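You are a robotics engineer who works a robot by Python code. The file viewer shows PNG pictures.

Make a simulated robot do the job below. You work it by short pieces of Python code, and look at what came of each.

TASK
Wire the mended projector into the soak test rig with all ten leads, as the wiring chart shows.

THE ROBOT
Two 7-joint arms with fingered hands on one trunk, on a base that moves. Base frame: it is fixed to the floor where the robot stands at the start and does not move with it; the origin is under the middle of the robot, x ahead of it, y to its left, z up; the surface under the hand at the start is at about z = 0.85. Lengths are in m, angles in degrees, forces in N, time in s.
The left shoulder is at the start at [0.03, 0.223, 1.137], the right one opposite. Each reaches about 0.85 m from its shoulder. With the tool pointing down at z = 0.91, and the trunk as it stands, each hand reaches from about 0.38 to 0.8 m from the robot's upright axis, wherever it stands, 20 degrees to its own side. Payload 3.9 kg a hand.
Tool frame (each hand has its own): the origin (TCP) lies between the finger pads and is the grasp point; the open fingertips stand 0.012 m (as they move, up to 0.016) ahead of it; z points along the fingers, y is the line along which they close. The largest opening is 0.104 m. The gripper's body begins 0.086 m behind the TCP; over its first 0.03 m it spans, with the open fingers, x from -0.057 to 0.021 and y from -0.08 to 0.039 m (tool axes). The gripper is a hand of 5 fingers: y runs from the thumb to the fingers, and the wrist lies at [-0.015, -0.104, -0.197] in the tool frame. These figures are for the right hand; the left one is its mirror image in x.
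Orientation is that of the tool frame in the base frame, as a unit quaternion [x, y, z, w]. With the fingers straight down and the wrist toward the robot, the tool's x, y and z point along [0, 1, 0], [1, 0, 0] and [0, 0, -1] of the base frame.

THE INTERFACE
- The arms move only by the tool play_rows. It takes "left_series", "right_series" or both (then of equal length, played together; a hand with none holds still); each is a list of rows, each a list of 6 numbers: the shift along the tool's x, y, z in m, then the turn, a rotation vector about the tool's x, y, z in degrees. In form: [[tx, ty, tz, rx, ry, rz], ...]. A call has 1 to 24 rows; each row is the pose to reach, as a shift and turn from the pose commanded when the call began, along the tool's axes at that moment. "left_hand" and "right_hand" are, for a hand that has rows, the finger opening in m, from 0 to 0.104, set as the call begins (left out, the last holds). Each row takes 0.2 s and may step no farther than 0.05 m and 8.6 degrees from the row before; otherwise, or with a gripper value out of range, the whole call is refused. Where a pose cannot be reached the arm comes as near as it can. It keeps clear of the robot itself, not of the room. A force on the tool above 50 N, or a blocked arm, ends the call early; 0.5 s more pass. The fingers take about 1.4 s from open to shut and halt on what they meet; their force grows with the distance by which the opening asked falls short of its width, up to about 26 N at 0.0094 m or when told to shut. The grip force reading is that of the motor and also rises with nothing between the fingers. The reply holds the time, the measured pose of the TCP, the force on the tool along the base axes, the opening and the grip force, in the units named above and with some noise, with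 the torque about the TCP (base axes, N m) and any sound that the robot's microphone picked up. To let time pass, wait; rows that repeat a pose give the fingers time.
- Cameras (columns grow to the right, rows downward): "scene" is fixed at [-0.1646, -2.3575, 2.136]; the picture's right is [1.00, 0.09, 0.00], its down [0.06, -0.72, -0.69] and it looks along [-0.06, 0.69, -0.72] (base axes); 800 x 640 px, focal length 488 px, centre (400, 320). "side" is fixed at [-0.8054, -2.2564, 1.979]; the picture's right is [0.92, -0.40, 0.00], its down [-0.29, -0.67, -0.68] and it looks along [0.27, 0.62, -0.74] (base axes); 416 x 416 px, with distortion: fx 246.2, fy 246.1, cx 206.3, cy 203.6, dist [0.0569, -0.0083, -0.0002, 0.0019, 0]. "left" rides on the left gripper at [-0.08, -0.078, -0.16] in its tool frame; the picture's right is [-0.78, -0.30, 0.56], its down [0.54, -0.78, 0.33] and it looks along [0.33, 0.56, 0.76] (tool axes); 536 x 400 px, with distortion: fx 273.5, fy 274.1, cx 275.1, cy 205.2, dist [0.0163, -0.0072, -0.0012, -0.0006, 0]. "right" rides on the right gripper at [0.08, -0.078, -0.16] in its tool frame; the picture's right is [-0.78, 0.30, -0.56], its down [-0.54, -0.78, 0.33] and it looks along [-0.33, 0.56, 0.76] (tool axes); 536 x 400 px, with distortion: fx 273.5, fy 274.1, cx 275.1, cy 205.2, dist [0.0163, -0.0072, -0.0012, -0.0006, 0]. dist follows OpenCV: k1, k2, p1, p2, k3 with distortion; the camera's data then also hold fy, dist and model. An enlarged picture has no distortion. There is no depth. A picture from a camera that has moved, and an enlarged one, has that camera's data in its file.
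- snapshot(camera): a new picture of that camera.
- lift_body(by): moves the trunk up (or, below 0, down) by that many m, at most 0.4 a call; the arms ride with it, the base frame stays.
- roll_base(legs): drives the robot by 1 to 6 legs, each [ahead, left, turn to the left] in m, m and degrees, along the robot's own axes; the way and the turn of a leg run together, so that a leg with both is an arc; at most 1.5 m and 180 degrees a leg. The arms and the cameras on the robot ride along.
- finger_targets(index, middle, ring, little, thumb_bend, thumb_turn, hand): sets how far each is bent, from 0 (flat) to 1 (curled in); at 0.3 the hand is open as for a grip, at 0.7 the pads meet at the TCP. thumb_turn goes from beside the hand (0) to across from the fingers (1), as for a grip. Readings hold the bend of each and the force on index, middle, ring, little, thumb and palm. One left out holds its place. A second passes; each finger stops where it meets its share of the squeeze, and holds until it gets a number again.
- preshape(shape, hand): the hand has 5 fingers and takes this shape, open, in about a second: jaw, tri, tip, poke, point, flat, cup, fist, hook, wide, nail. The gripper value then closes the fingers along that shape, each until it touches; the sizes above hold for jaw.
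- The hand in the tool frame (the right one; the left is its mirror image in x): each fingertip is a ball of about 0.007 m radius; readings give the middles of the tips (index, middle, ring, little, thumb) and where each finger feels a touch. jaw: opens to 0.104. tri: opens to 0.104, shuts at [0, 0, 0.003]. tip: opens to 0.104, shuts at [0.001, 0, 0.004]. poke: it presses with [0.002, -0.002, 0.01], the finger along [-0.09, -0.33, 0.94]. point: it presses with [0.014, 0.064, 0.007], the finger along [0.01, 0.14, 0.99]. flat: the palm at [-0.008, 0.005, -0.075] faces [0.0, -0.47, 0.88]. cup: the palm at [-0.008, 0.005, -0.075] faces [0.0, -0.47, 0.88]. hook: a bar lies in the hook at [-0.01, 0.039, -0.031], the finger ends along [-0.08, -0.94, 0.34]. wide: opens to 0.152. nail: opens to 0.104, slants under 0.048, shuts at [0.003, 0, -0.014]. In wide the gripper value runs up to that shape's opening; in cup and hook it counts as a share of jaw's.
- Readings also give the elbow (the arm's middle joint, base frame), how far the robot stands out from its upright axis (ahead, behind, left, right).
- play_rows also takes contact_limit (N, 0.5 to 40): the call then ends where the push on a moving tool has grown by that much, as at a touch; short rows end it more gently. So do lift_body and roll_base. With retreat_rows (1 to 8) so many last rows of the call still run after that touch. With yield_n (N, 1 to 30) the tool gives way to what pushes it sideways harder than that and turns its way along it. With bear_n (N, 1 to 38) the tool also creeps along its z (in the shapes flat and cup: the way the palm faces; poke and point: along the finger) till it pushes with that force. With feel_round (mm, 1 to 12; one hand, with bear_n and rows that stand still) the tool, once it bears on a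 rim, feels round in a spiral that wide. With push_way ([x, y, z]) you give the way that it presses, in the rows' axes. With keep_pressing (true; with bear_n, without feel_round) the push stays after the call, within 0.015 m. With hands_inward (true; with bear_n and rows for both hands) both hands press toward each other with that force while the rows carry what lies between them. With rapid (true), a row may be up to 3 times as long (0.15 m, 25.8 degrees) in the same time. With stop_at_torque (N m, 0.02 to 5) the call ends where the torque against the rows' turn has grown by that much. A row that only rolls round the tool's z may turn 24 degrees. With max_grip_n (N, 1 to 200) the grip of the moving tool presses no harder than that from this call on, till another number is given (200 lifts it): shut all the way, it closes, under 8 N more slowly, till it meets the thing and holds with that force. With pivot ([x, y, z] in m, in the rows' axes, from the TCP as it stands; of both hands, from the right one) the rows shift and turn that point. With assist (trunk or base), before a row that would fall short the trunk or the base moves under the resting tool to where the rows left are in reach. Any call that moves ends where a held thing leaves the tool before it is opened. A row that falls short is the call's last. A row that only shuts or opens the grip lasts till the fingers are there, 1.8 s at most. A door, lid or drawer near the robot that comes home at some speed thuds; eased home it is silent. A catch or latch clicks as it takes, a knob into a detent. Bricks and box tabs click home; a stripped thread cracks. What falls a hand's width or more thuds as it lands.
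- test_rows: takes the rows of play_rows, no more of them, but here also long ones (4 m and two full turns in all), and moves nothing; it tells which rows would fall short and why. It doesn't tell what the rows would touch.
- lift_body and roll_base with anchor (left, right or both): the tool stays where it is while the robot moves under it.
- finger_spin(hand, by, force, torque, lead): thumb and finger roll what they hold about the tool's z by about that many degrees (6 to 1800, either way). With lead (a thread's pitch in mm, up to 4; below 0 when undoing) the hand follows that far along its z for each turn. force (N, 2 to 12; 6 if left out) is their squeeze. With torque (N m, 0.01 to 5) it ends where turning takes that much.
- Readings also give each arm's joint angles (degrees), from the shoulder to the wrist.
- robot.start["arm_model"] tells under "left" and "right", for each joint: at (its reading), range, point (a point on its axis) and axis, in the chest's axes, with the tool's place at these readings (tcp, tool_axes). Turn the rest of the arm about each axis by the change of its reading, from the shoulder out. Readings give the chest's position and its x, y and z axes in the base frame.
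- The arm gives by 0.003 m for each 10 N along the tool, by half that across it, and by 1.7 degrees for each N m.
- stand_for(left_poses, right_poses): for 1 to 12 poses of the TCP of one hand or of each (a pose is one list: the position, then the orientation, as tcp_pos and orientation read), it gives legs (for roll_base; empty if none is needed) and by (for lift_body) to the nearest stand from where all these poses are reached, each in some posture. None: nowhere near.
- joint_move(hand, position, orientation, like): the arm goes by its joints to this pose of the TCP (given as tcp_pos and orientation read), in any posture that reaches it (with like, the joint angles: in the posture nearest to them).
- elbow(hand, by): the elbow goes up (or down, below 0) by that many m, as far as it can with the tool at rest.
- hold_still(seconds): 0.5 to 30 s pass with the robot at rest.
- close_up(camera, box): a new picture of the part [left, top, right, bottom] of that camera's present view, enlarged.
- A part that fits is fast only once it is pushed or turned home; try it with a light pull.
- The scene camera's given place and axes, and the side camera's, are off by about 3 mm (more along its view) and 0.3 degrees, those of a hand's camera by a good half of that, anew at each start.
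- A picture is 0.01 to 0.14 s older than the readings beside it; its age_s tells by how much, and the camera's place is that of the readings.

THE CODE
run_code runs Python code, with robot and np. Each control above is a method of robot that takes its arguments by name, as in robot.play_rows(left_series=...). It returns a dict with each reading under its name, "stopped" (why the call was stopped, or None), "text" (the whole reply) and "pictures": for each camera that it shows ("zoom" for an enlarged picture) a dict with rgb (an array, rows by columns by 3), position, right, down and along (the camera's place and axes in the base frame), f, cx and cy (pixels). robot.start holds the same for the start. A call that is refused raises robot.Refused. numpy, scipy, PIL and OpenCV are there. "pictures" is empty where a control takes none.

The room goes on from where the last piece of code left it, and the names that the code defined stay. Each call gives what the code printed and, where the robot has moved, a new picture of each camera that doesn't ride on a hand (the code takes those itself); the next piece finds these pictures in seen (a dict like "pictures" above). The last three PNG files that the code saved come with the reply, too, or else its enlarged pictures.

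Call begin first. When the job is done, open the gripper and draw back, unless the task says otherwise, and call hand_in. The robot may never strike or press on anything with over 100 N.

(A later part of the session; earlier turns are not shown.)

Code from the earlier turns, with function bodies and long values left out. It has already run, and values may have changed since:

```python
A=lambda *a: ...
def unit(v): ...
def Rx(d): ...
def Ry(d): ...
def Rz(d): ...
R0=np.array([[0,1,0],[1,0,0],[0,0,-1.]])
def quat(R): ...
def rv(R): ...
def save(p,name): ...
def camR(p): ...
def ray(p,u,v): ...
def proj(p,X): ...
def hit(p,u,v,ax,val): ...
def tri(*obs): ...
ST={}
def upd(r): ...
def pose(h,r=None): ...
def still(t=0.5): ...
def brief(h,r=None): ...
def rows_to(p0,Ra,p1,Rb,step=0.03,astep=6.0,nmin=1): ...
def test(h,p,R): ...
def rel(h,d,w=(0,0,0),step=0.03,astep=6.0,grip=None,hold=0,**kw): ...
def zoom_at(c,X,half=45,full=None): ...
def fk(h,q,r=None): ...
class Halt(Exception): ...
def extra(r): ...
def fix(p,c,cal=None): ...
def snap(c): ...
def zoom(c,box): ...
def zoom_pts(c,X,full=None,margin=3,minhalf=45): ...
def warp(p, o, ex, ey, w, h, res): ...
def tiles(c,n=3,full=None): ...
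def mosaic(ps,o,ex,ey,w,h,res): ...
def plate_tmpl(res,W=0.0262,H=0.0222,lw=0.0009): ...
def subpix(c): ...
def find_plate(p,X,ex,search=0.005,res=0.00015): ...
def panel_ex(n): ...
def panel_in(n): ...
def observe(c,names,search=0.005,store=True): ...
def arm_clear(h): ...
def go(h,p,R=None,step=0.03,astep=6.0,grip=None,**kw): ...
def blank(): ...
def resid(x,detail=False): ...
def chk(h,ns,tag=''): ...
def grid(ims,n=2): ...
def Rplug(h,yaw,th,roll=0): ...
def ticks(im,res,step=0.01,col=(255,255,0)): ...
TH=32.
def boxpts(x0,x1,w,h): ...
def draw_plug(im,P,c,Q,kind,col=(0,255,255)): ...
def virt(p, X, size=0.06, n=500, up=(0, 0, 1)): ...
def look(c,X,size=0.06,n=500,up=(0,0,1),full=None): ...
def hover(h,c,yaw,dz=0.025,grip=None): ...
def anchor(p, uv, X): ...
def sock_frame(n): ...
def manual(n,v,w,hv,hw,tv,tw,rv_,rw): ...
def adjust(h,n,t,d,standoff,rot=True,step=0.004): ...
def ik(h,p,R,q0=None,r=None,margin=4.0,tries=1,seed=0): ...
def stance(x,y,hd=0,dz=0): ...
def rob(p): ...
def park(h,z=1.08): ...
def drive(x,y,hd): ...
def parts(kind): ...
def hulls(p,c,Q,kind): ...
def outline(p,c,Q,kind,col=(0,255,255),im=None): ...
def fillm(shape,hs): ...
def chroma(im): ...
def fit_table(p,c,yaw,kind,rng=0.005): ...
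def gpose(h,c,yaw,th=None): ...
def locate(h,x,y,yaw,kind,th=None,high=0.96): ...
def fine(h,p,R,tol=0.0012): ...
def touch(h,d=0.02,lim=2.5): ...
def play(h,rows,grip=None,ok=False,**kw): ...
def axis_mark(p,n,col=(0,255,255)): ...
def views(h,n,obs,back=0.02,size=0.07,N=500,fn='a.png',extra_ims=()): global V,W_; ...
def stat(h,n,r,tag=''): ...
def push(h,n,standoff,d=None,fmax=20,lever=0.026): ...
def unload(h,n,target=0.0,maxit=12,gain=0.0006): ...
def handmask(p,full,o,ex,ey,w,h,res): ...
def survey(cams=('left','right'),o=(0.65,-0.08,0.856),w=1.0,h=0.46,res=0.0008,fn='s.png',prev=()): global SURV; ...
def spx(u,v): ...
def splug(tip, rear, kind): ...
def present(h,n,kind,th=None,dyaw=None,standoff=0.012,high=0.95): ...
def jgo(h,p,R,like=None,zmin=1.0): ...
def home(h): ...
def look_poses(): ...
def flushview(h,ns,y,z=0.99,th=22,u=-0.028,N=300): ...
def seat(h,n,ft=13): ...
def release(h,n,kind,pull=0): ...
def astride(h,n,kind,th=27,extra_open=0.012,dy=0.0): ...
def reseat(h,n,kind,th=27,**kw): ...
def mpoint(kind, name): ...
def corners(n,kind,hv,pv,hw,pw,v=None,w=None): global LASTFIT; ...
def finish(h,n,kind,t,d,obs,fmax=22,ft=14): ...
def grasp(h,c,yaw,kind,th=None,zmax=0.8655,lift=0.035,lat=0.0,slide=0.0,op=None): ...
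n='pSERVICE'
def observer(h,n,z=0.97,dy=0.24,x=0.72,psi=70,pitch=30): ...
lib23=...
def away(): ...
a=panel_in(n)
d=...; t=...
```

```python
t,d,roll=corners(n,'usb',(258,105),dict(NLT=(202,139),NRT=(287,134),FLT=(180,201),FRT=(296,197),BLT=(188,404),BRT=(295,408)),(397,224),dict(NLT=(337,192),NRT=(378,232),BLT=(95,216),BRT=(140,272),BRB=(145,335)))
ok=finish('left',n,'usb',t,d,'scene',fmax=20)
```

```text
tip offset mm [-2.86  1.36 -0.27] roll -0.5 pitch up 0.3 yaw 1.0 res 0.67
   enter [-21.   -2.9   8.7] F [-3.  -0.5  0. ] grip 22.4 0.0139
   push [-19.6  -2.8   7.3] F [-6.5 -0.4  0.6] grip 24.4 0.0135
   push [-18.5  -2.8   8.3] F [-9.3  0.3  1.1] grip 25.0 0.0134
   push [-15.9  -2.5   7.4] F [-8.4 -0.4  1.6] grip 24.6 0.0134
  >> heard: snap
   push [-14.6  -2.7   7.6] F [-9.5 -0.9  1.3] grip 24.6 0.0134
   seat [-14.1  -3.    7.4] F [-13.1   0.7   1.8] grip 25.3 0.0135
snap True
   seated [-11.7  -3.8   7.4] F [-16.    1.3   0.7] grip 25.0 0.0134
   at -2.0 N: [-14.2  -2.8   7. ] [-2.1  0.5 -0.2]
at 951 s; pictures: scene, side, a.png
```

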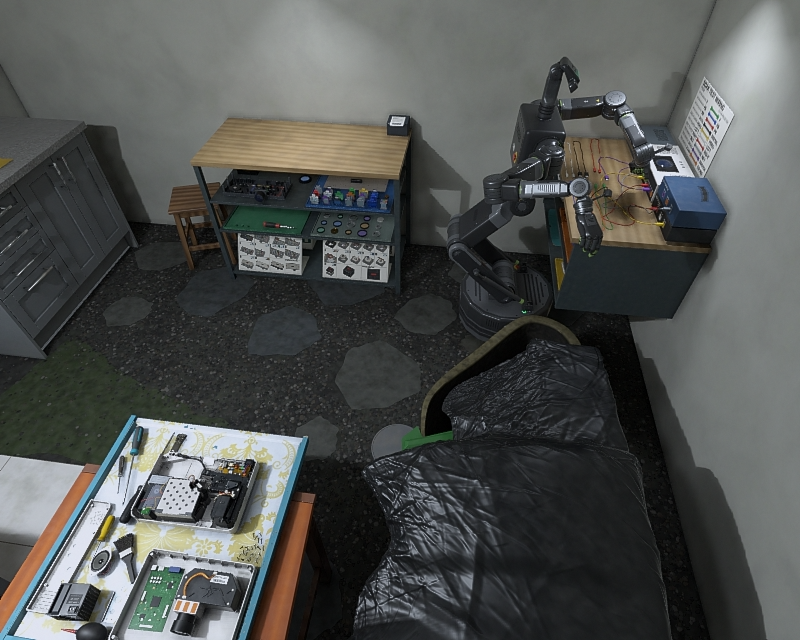

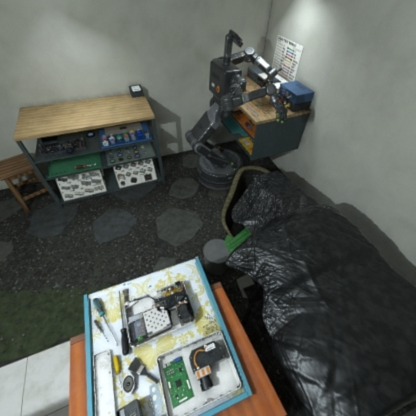

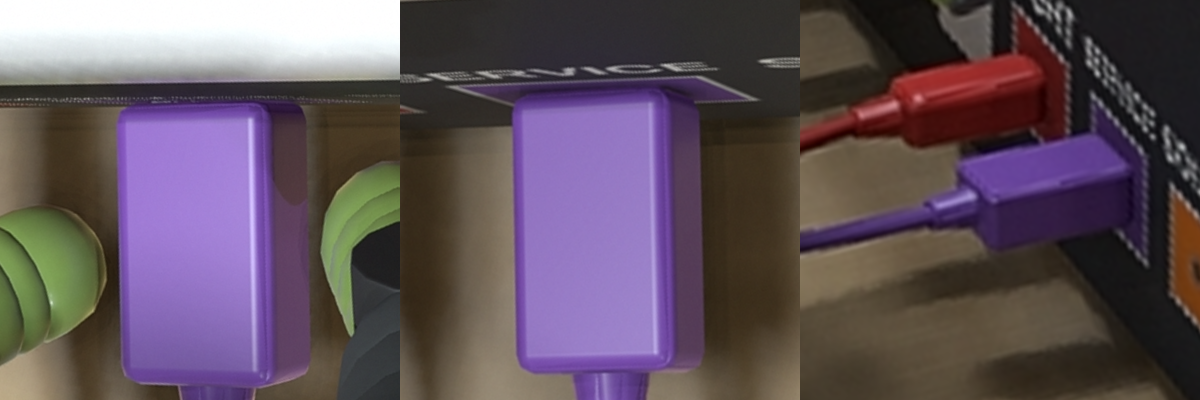

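```python
lib24=r'''
def lsurvey(w=0.8,o=(0.65,0.0,0.856),res=0.0007):
    p,R=pose('left')
    go('left',[min(p[0],0.72),p[1]+0.03,1.04],Rplug('left',-45,22))
    jgo('left',[0.62,-0.07,1.12],Ry(14)@Rx(-8)@R0); still(); T=tiles('left',3)
    go('left',[0.63,0.17,1.13],Ry(14)@Rx(-14)@R0); still()
    survey(cams=('left',),o=o,w=w,h=0.46,res=res,prev=[T])
'''
open('lib24.py','w').write(lib24); exec(lib24)
lsurvey()
```

```text
!! off by 0.0041 m 0.1 deg
at 962 s; pictures: scene, side, s.png
```

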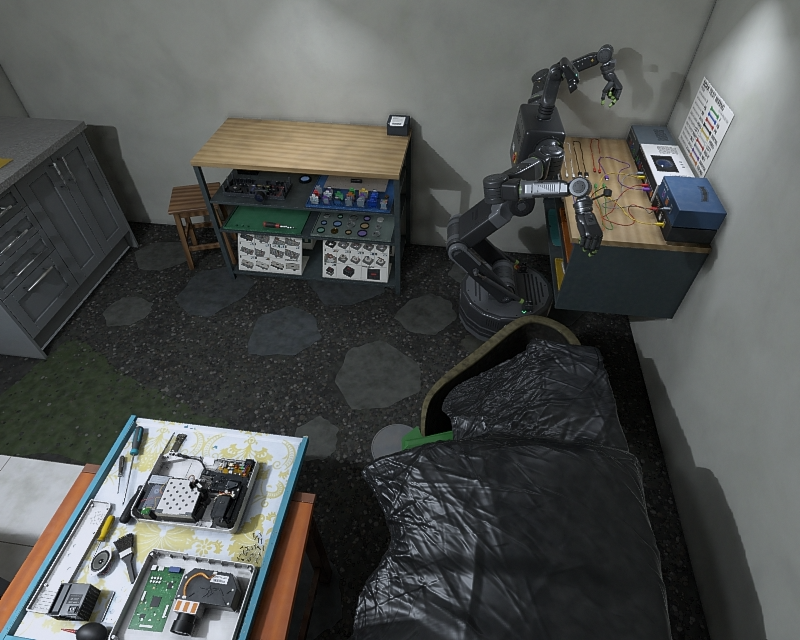

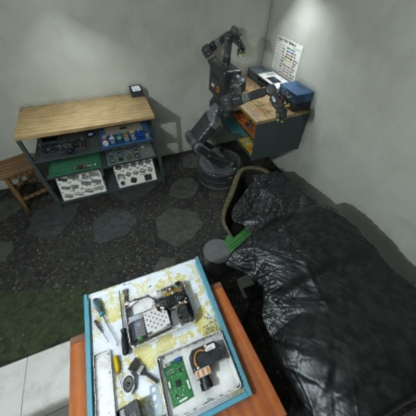

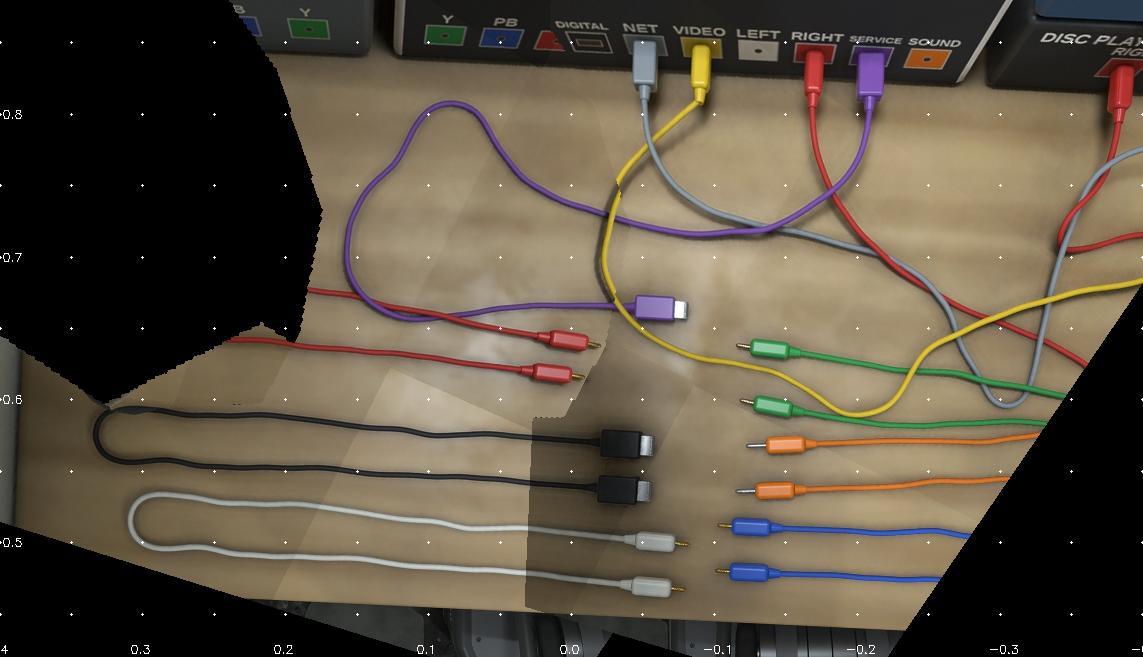

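```python
x,y,yaw=splug((688,310),(624,306),'usb'); print(x,y,yaw)
c,yaw,sc,im=locate('left',x,y,yaw,'usb')
ims=grasp('left',c,yaw,'usb',op=0.024)
n='mSERVICE'
go('left',[0.68,-0.12,0.93],Rplug('left',-80,TH)); go('left',[0.72,-0.17,0.97],Rplug('left',-40,TH)); brief('left')
drive(0.25,-0.28,-24); brief('left')
present('left',n,'usb',high=0.975); print(arm_clear('left'))
views('left',n,'scene',0.028,0.08);
```

```text
0.6640311891430777 -0.059000973710758554 -93.57633437499724
located [ 0.6622 -0.059   0.8545] yaw -93.4 score 0.84
touch z 0.8623 err mm [-0.6 -0.8] dyaw 1.1 score 0.87 ff [0.0, 0.1, 0.0, 0.0, 0.1, 0.0]
held gap 0.0081 ff [26.9, 0.0, 0.1, 0.1, 26.9, 0.0] None
  !! off by 0.0033 m 0.1 deg
left p [ 0.7222 -0.1686  0.968 ] rot [-30.  -14.1  48.6] F [-0.4, 0.0, -0.1] T [-0.01, -0.02, 0.01] gap 0.0081 gf 26.0 ff [27.2, 0.1, 0.0, 0.1, 26.9, 0.0] stop None
base [0.2527, -0.2793, -23.7] 
left p [ 0.7152 -0.4008  0.9692] rot [-31.3  -7.3  25.1] F [0.8, 0.7, 0.0] T [0.0, 0.0, -0.04] gap 0.0082 gf 26.1 ff [27.4, 0.0, 0.0, 0.0, 27.5, 0.0] stop None
presented [113.1, 6.2, -119.9, 86.2, -89.8, 107.0, 17.1] 27.0 0.0081
{'stack': 0.152, 'proj': 0.252, 'table': 0.24, 'lwall': 0.502, 'fwall': 0.339}
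at 1000 s; pictures: scene, side, b.png, a.png
```

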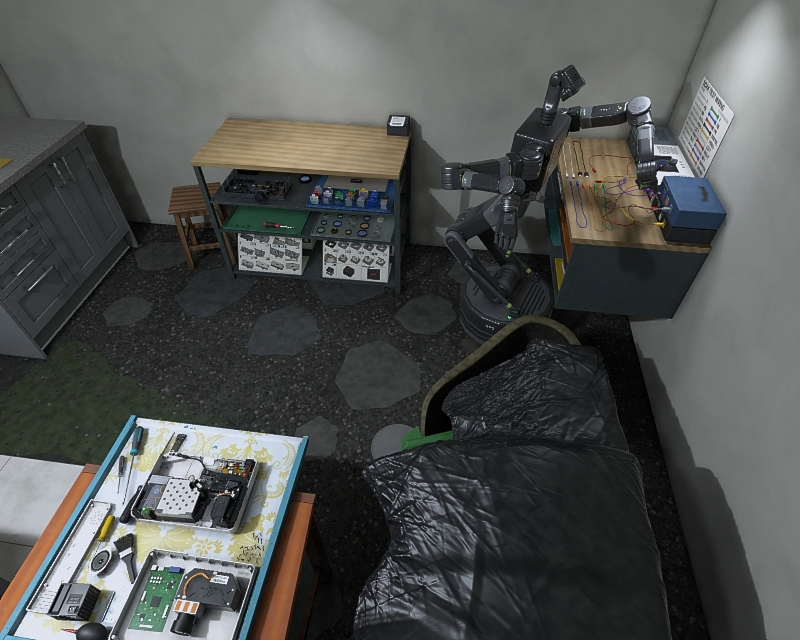

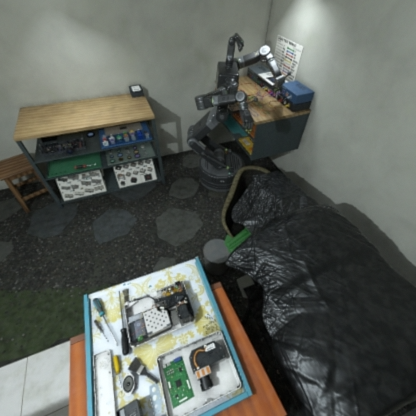

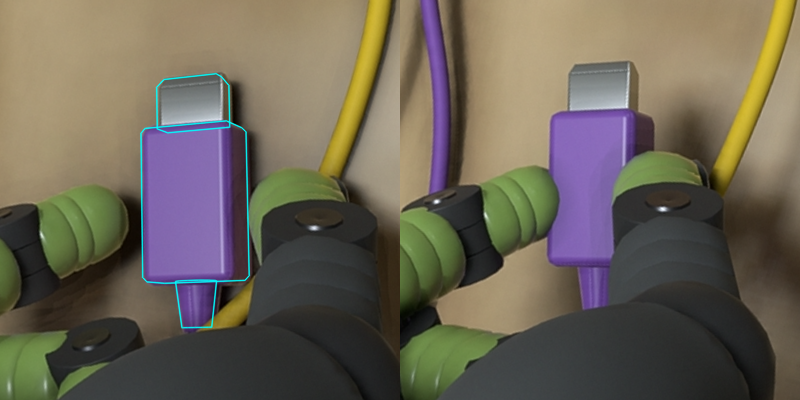

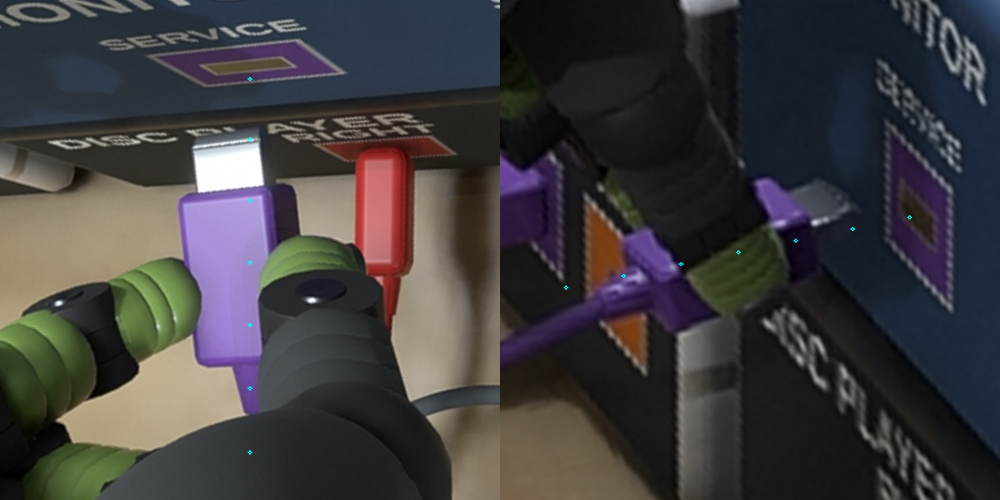

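```python
t,d,roll=corners(n,'usb',(249,65),dict(NLT=(193,146),NRT=(259,139),FLT=(180,198),FRT=(269,189),BLT=(197,362)),(419,216),dict(NLT=(316,180),NRT=(355,207),FLT=(264,178),FRT=(306,214),BLT=(124,240),BRT=(167,280),BRB=(175,332)))
a=panel_in(n); print(ST['left_fingertips'])
adjust('left',n,t,unit(a+(d-a)*0.45),0.004); still(); brief('left'); views('left',n,'scene',0.018,0.065);
```

```text
tip offset mm [-12.15   1.18   5.02] roll -3.2 pitch up 12.2 yaw 1.3 res 1.01
[[-0.0011, 0.0127, 0.0037], [0.0079, -0.0031, -0.0584], [0.0252, -0.0043, -0.0652], [0.0365, -0.0049, -0.0705], [-0.0021, -0.0124, 0.0036]]
left p [ 0.7828 -0.3707  0.9642] rot [-20.9 -20.9  88.8] F [-0.8, 0.1, 0.6] T [-0.03, -0.07, -0.02] gap 0.0081 gf 25.8 ff [26.8, 0.1, 0.0, 0.0, 26.5, 0.0] stop None
at 1004 s; pictures: scene, side, a.png
```

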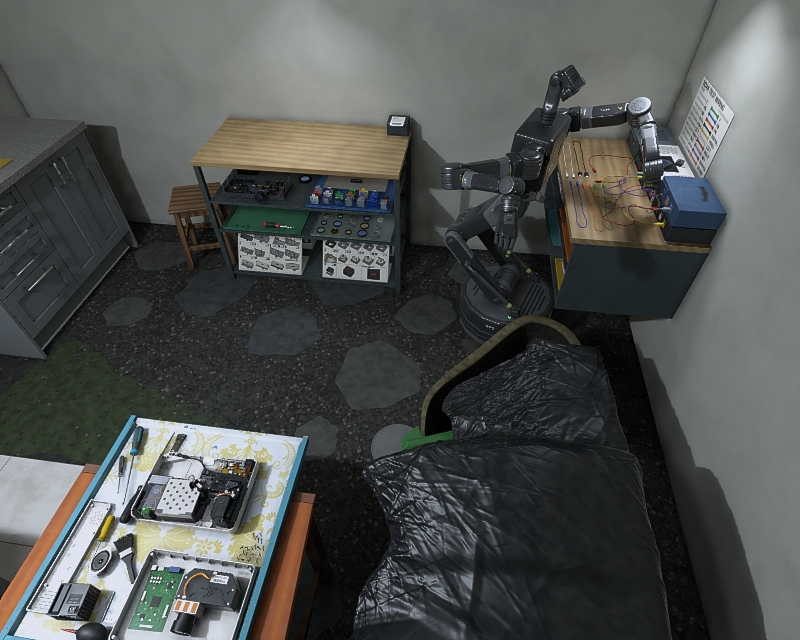

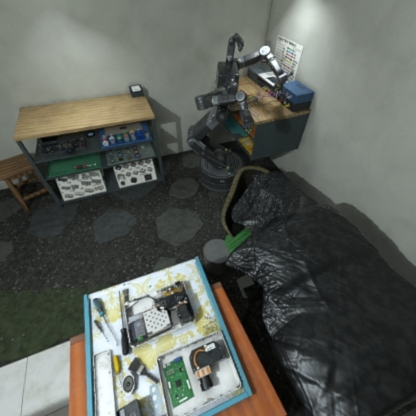

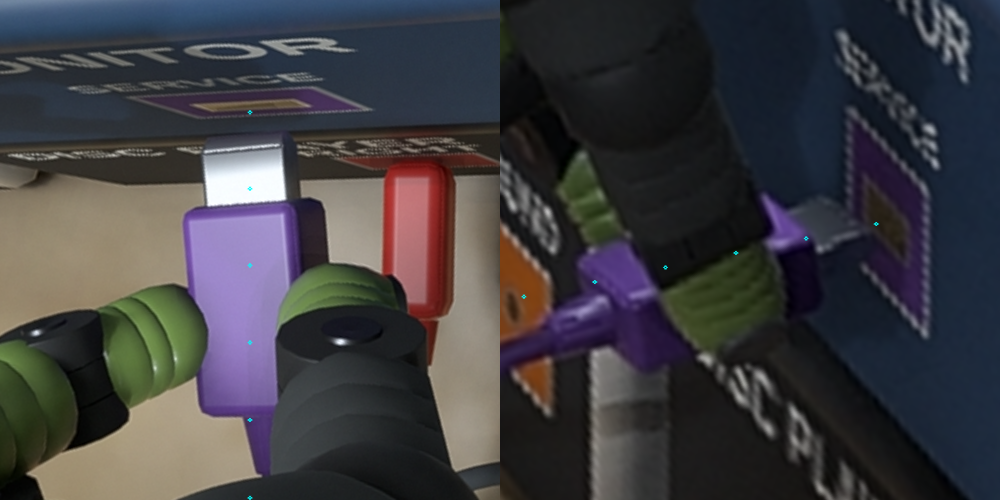

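```python
t,d,roll=corners(n,'usb',(251,104),dict(NLT=(203,152),NRT=(283,146),FLT=(185,213),FRT=(295,204),BLT=(200,411)),(388,222),dict(NLT=(322,195),NRT=(367,230),FRT=(310,237),BLT=(81,262),BRT=(133,310),BRB=(141,372)))
ok=finish('left',n,'usb',t,d,'scene',fmax=20)
```

```text
tip offset mm [-4.18  0.05  0.81] roll -3.8 pitch up 9.5 yaw 0.5 res 0.7
   enter [-25.   -2.3   5.1] F [-3.3  0.2 -0.3] grip 27.0 0.0081
   level [-21.8  -0.6   7.7] F [-2.   0.7 -1.1] grip 27.6 0.0078
   push [-21.   -0.3   9. ] F [-5.5  0.9 -0.9] grip 27.8 0.0078
   push [-19.2  -1.6   9.5] F [-7.7  1.3 -0.3] grip 28.2 0.0078
   push [-17.8  -0.1  10.4] F [-10.7   1.1   0.7] grip 28.0 0.0078
  >> heard: snap
   push [-15.6  -0.6   9. ] F [-8.7 -0.5  0.2] grip 25.6 0.0074
   seat [-15.8  -1.5   9.4] F [-11.3   0.2   0.7] grip 26.2 0.0074
   seat [-13.9  -1.5   9.4] F [-15.1   1.1   1. ] grip 26.3 0.0074
snap True
   seated [-13.8  -1.5   9.4] F [-15.5   1.5   1.1] grip 26.5 0.0074
   at -2.0 N: [-16.2  -1.2   9.3] [-2.6  0.2 -1. ]
at 1026 s; pictures: scene, side, a.png
```

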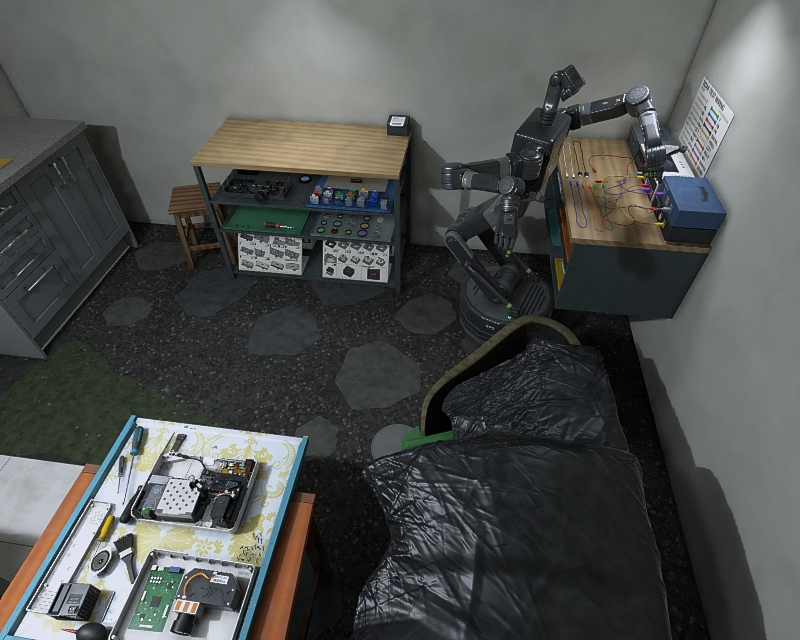

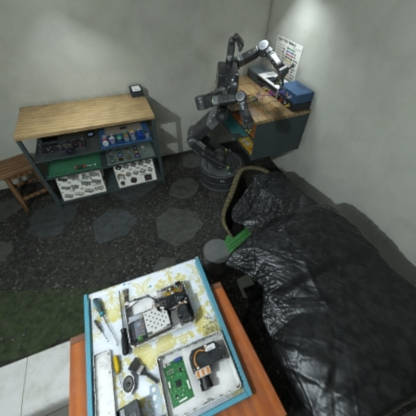

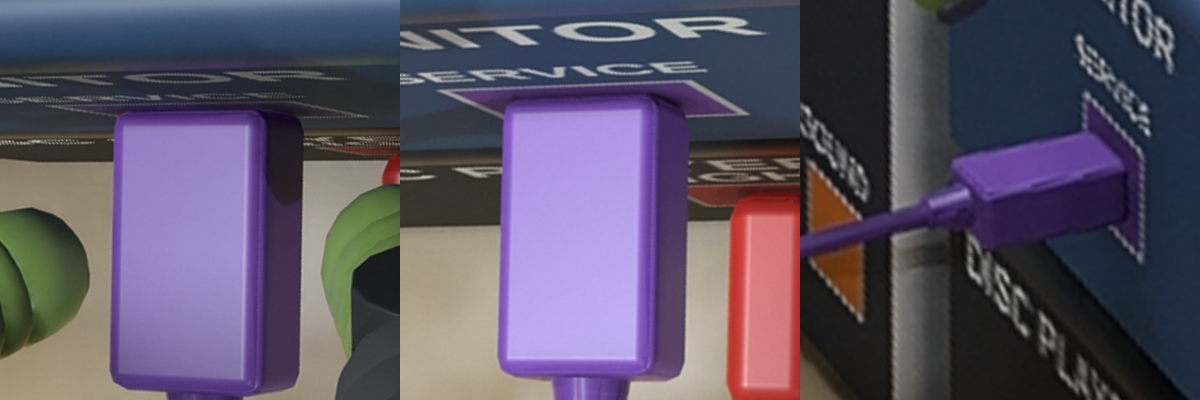

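```python
go('left',[0.72,-0.32,1.06],Rplug('left',-45,25))
drive(0.25,-0.25,0)
lsurvey(w=0.9,o=(0.65,-0.04,0.856),res=0.00075)
```

```text
base [0.2501, -0.251, -0.3]
at 1041 s; pictures: scene, side, s.png
```

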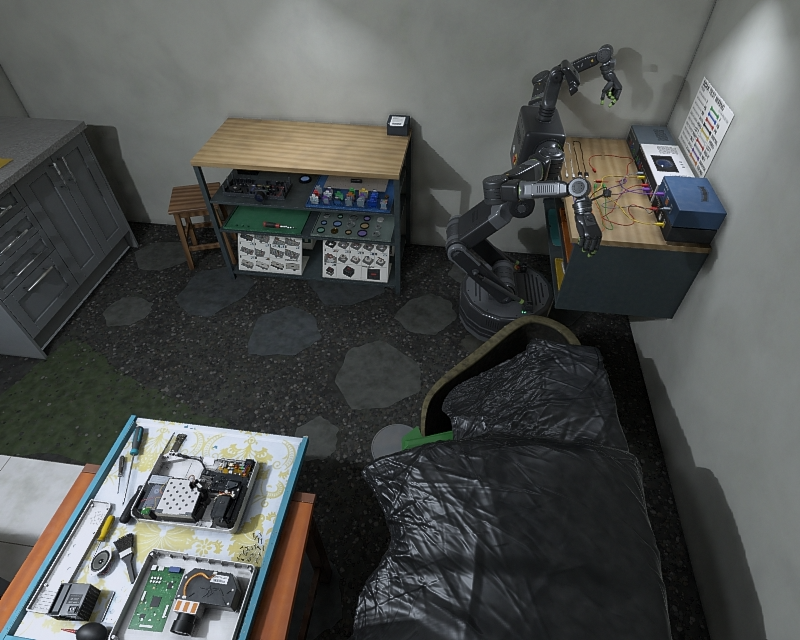

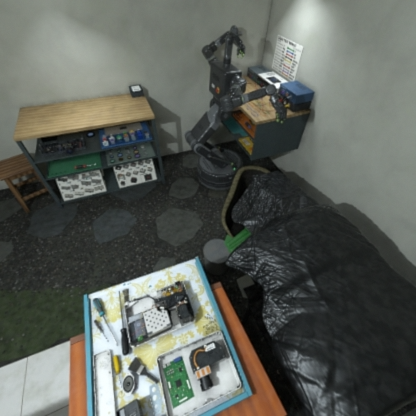

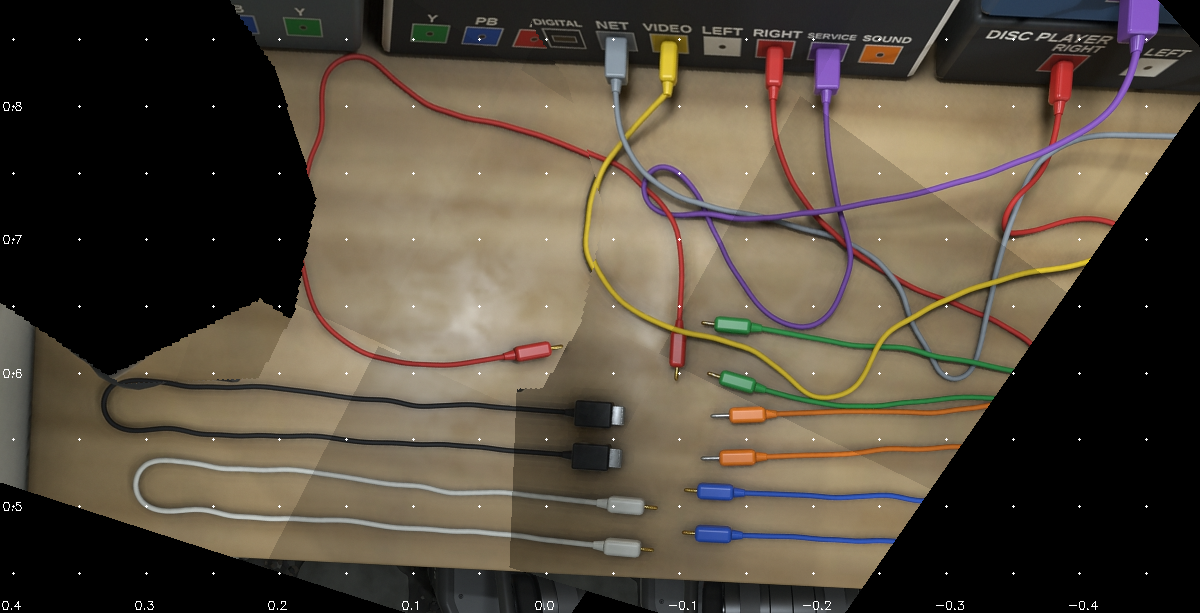

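```python
go('left',[0.66,0.02,1.02],Rplug('left',-90,15)); still()
X=A(0.70,-0.08,0.86)
v=look('left',X,0.24,700,up=(1,0,0)); w=look('scene',X,0.24,700)
save(grid([v,w]),'a.png')
```

```text
at 1044 s; pictures: scene, side, a.png
```

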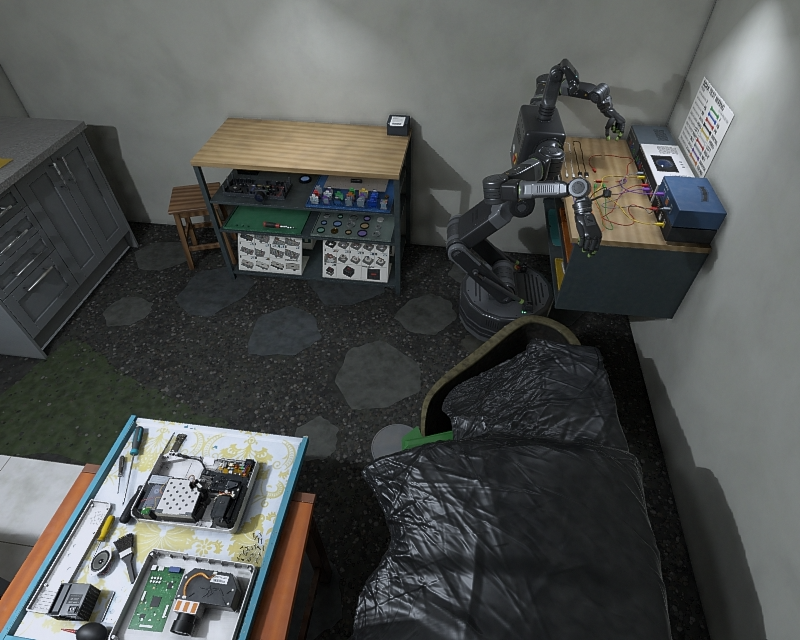

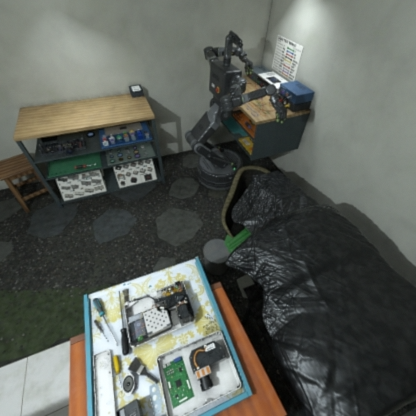

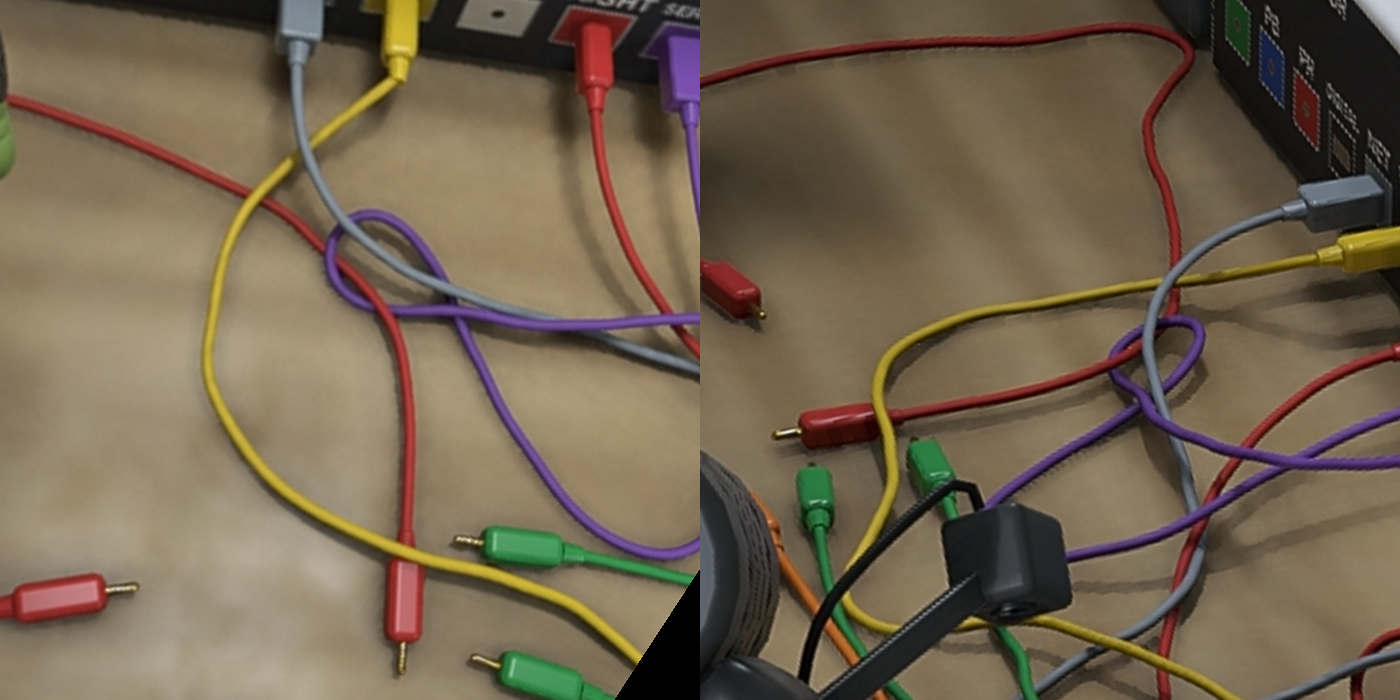

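```python
x,y,yaw=splug((562,347),(504,356),'rca'); print(x,y,yaw)
c,yaw,sc,im=locate('left',x,y,yaw,'rca')
ims=grasp('left',c,yaw,'rca')
n='pPR'
go('left',[0.67,0.03,0.925],Rplug('left',-55,TH))
present('left',n,'rca',th=31,high=0.92); print(arm_clear('left'))
views('left',n,'scene',0.025,0.075);
```

```text
0.6157216626701685 0.010863173903359185 -81.1796204479789
  !! off by 0.0045 m 0.3 deg
located [0.6144 0.0107 0.856 ] yaw -80.2 score 0.84
touch z 0.8616 err mm [-0.1 -1.3] dyaw -0.1 score 0.46 ff [0.0, 0.0, 0.1, 0.1, 2.0, 0.1]
held gap 0.0066 ff [11.9, 0.1, 0.1, 0.0, 12.0, 0.1] None
presented [91.0, 40.5, -104.0, 103.7, -135.0, 100.1, -13.4] 10.6 0.0067
{'stack': 0.248, 'proj': 0.133, 'table': 0.165, 'lwall': 0.245, 'fwall': 0.319}
at 1069 s; pictures: scene, side, b.png, a.png
```

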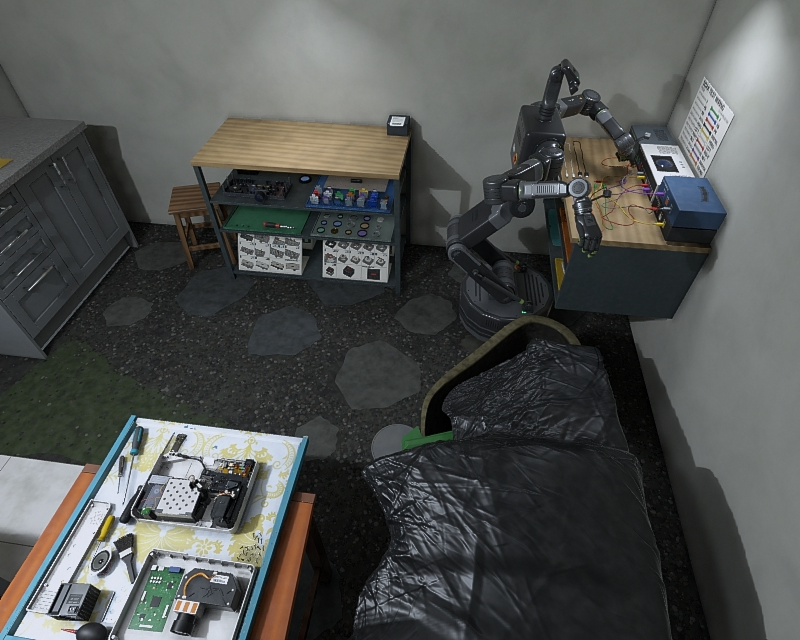

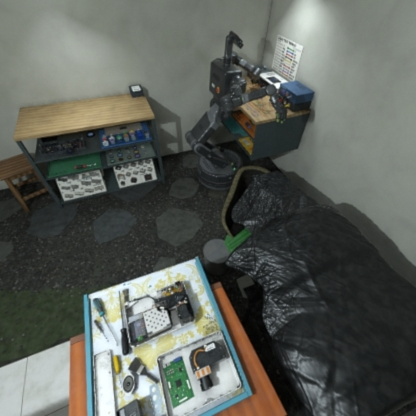

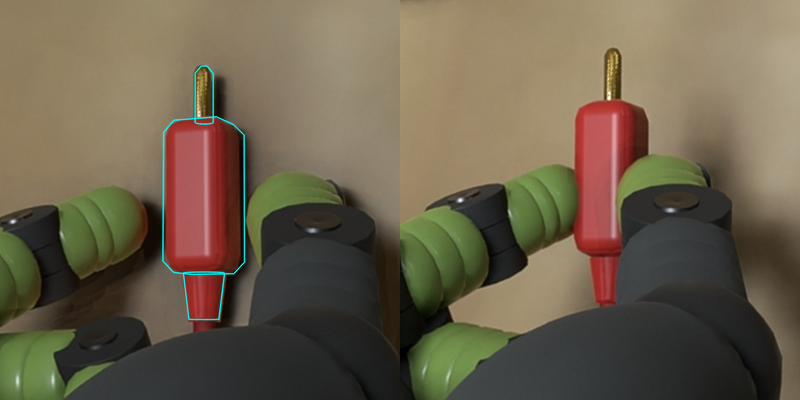

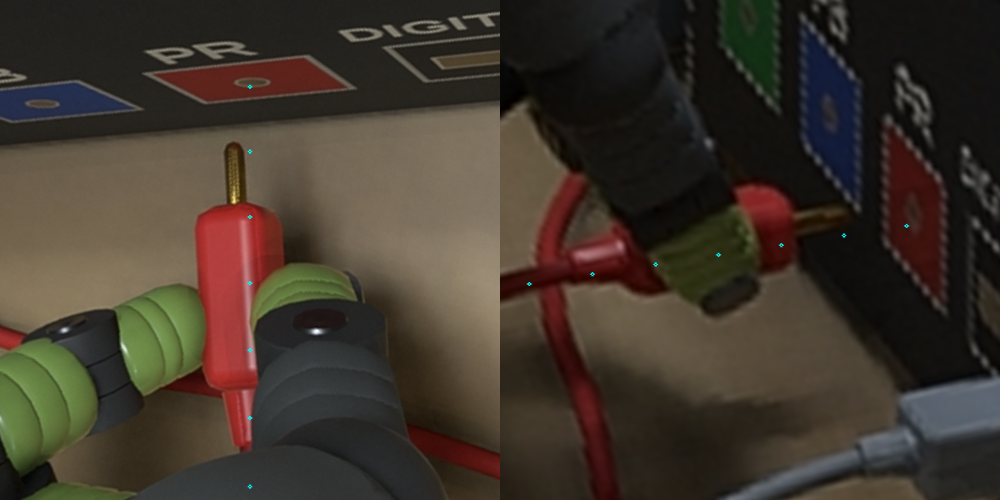

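```python
t,d=manual(n,V,W_,(251,82),(413,214),(234,142),(351,212),(249,440),(70,267))
a=panel_in(n)
adjust('left',n,t,d,0.0035,rot=False); still(); views('left',n,'scene',0.018,0.06);
```

```text
tip offset mm [-9.11  2.49  0.66] err [0.09, 0.09] yaw 2.7 pitch up 1.1
at 1071 s; pictures: scene, side, a.png
```

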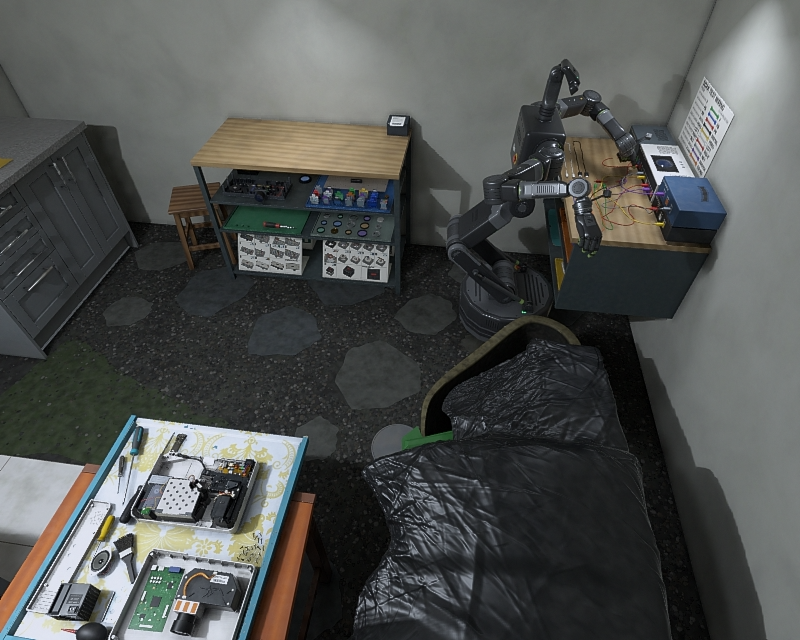

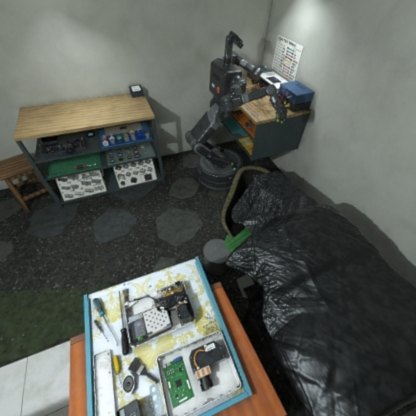

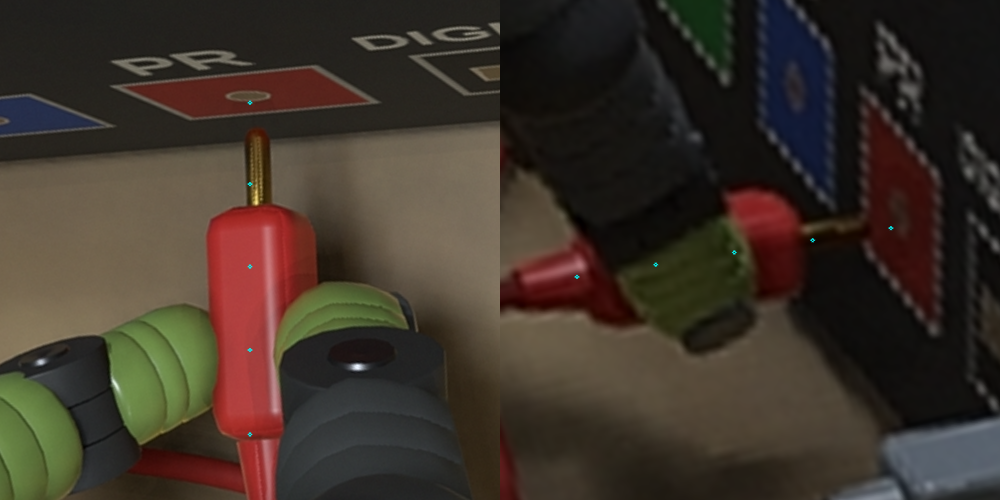

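```python
t,d=manual(n,V,W_,(248,96),(399,214),(257,128),(372,226),(268,430),(15,289))
if finish('left',n,'rca',t,d,'scene'):
    go('left',[0.70,0.16,1.04],Rplug('left',-75,18)); still()
    X=A(0.74,0.04,0.86); V=look('left',X,0.36,600,up=(1,0,0)); W_=look('scene',X,0.36,600); save(grid([V,W_]),'b.png')
```

```text
tip offset mm [-3.87 -0.97 -0.54] err [0.06, 0.06] yaw 2.1 pitch up 0.2
   enter [-27.1  -2.6   5.9] F [-2.6  0.3  0. ] grip 18.2 0.0072
   push [-25.2  -2.3   7.2] F [-3.3 -0.6  0.3] grip 23.3 0.0069
   push [-24.1  -2.2   7.1] F [-6.7 -0.1  1.4] grip 24.0 0.0068
   push [-22.6  -1.4   8.2] F [-9.8  0.1  1. ] grip 24.3 0.0066
  >> heard: snap
   push [-19.   -3.2   7.6] F [-8.3 -0.   1. ] grip 24.3 0.0066
   seat [-17.6  -2.    5.9] F [-9.2 -1.2  1. ] grip 24.7 0.0067
   seat [-17.6  -1.7   6.7] F [-14.2  -1.4   0.5] grip 24.8 0.0066
snap True
   seated [-17.6  -1.7   6.7] F [-14.9  -1.6   0.8] grip 24.9 0.0066
   at -2.0 N: [-19.8  -2.2   6.7] [-2.4 -0.7 -1.1]
  !! off by 0.0032 m 0.3 deg
at 1094 s; pictures: scene, side, a.png, b.png
```

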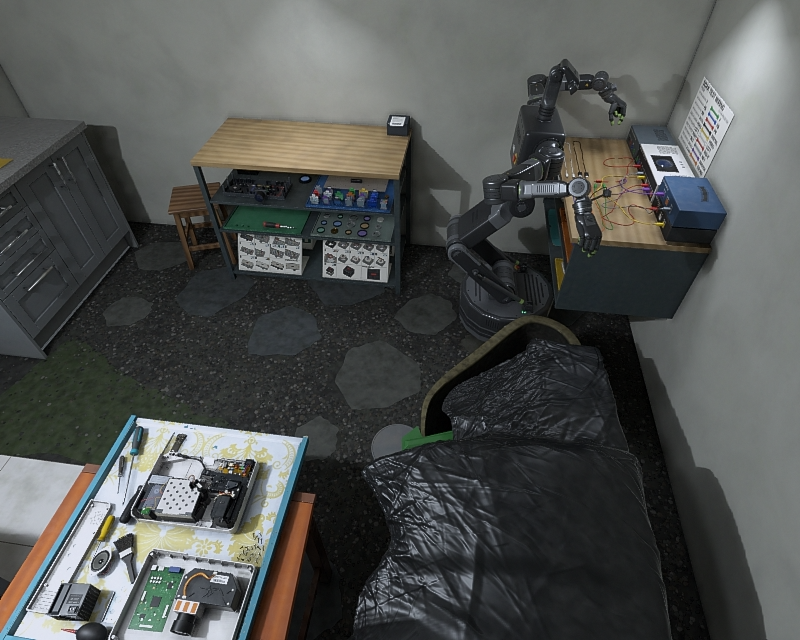

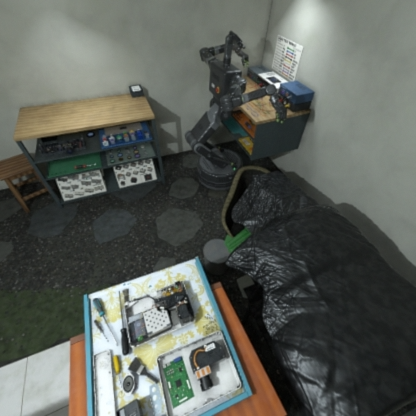

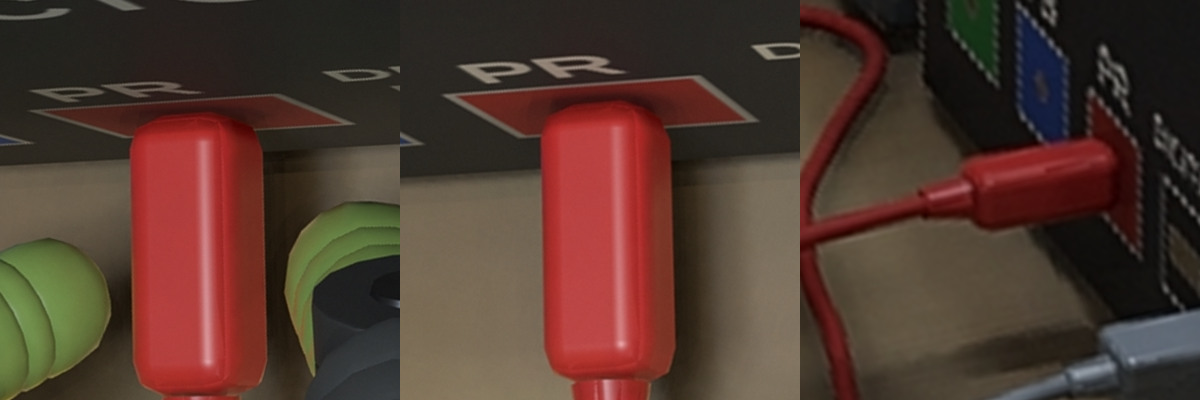

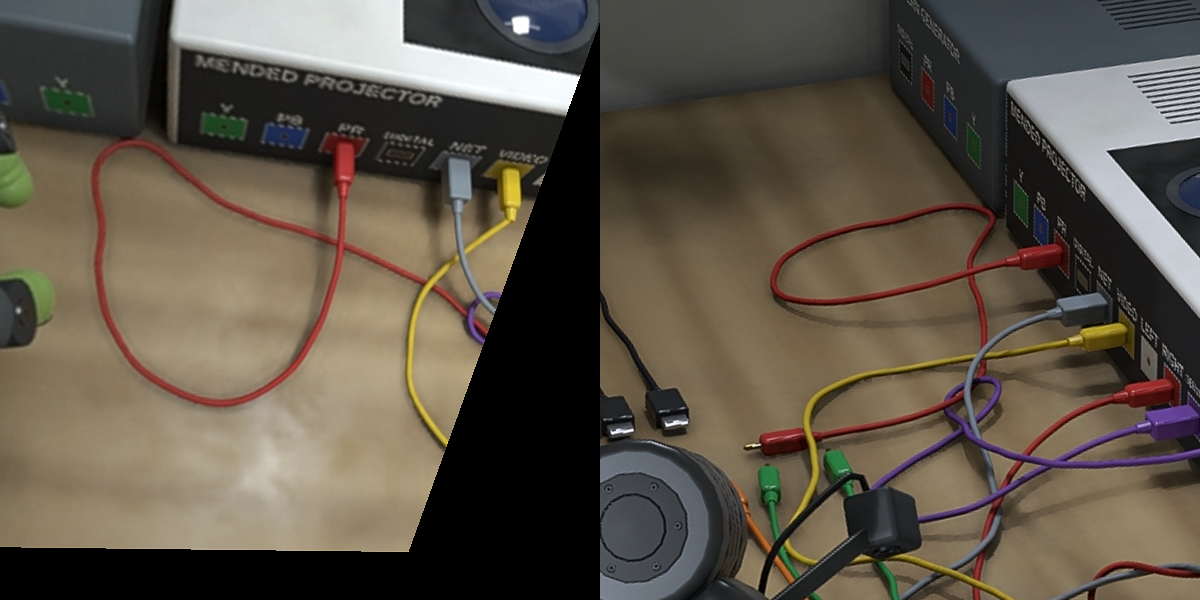

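```python
R=Rx(18)@Ry(5)@R0
go('left',[0.735,0.11,0.93],R,grip=0.0,max_grip_n=5); go('left',[0.735,0.11,0.878],R,step=0.01)
r=touch('left',0.03,2.5); brief('left'); rel('left',[0,0,0.0015]); z0=pose('left')[0][2]
ims=[]
for P_ in [(0.72,0.19),(0.70,0.25),(0.68,0.29)]:
    r=go('left',[*P_,z0],R,step=0.008,contact_limit=4,ok=True); r2=still(); print(pose('left')[0],r2['left_mean force'],r['stopped'],arm_clear('left')['lwall'])
    ims.append(look('scene',A(0.70,0.02,0.86),0.32,450))
    if r['stopped']: break
save(grid(ims,3),'a.png')
```

```text
left p [0.7384 0.1086 0.8632] rot [17.9  5.2  0.8] F [0.3, 0.2, -0.1] T [0.01, 0.03, -0.02] gap 0.0002 gf 4.7 ff [0.0, 0.1, 0.0, 0.0, 0.0, 0.1] stop stopped in row 9 (left hand): the force on the tool changed by as much as was asked; the commanded pose now lies on the row's line, as far along as the tool got
[0.7185 0.1909 0.8633] [0.14, 0.18, 0.14] None 0.131
[0.7008 0.2499 0.8648] [-0.12, 0.03, -0.24] None 0.12
[0.6804 0.2902 0.8626] [0.29, 0.15, -0.1] None 0.115
at 1114 s; pictures: scene, side, a.png
```

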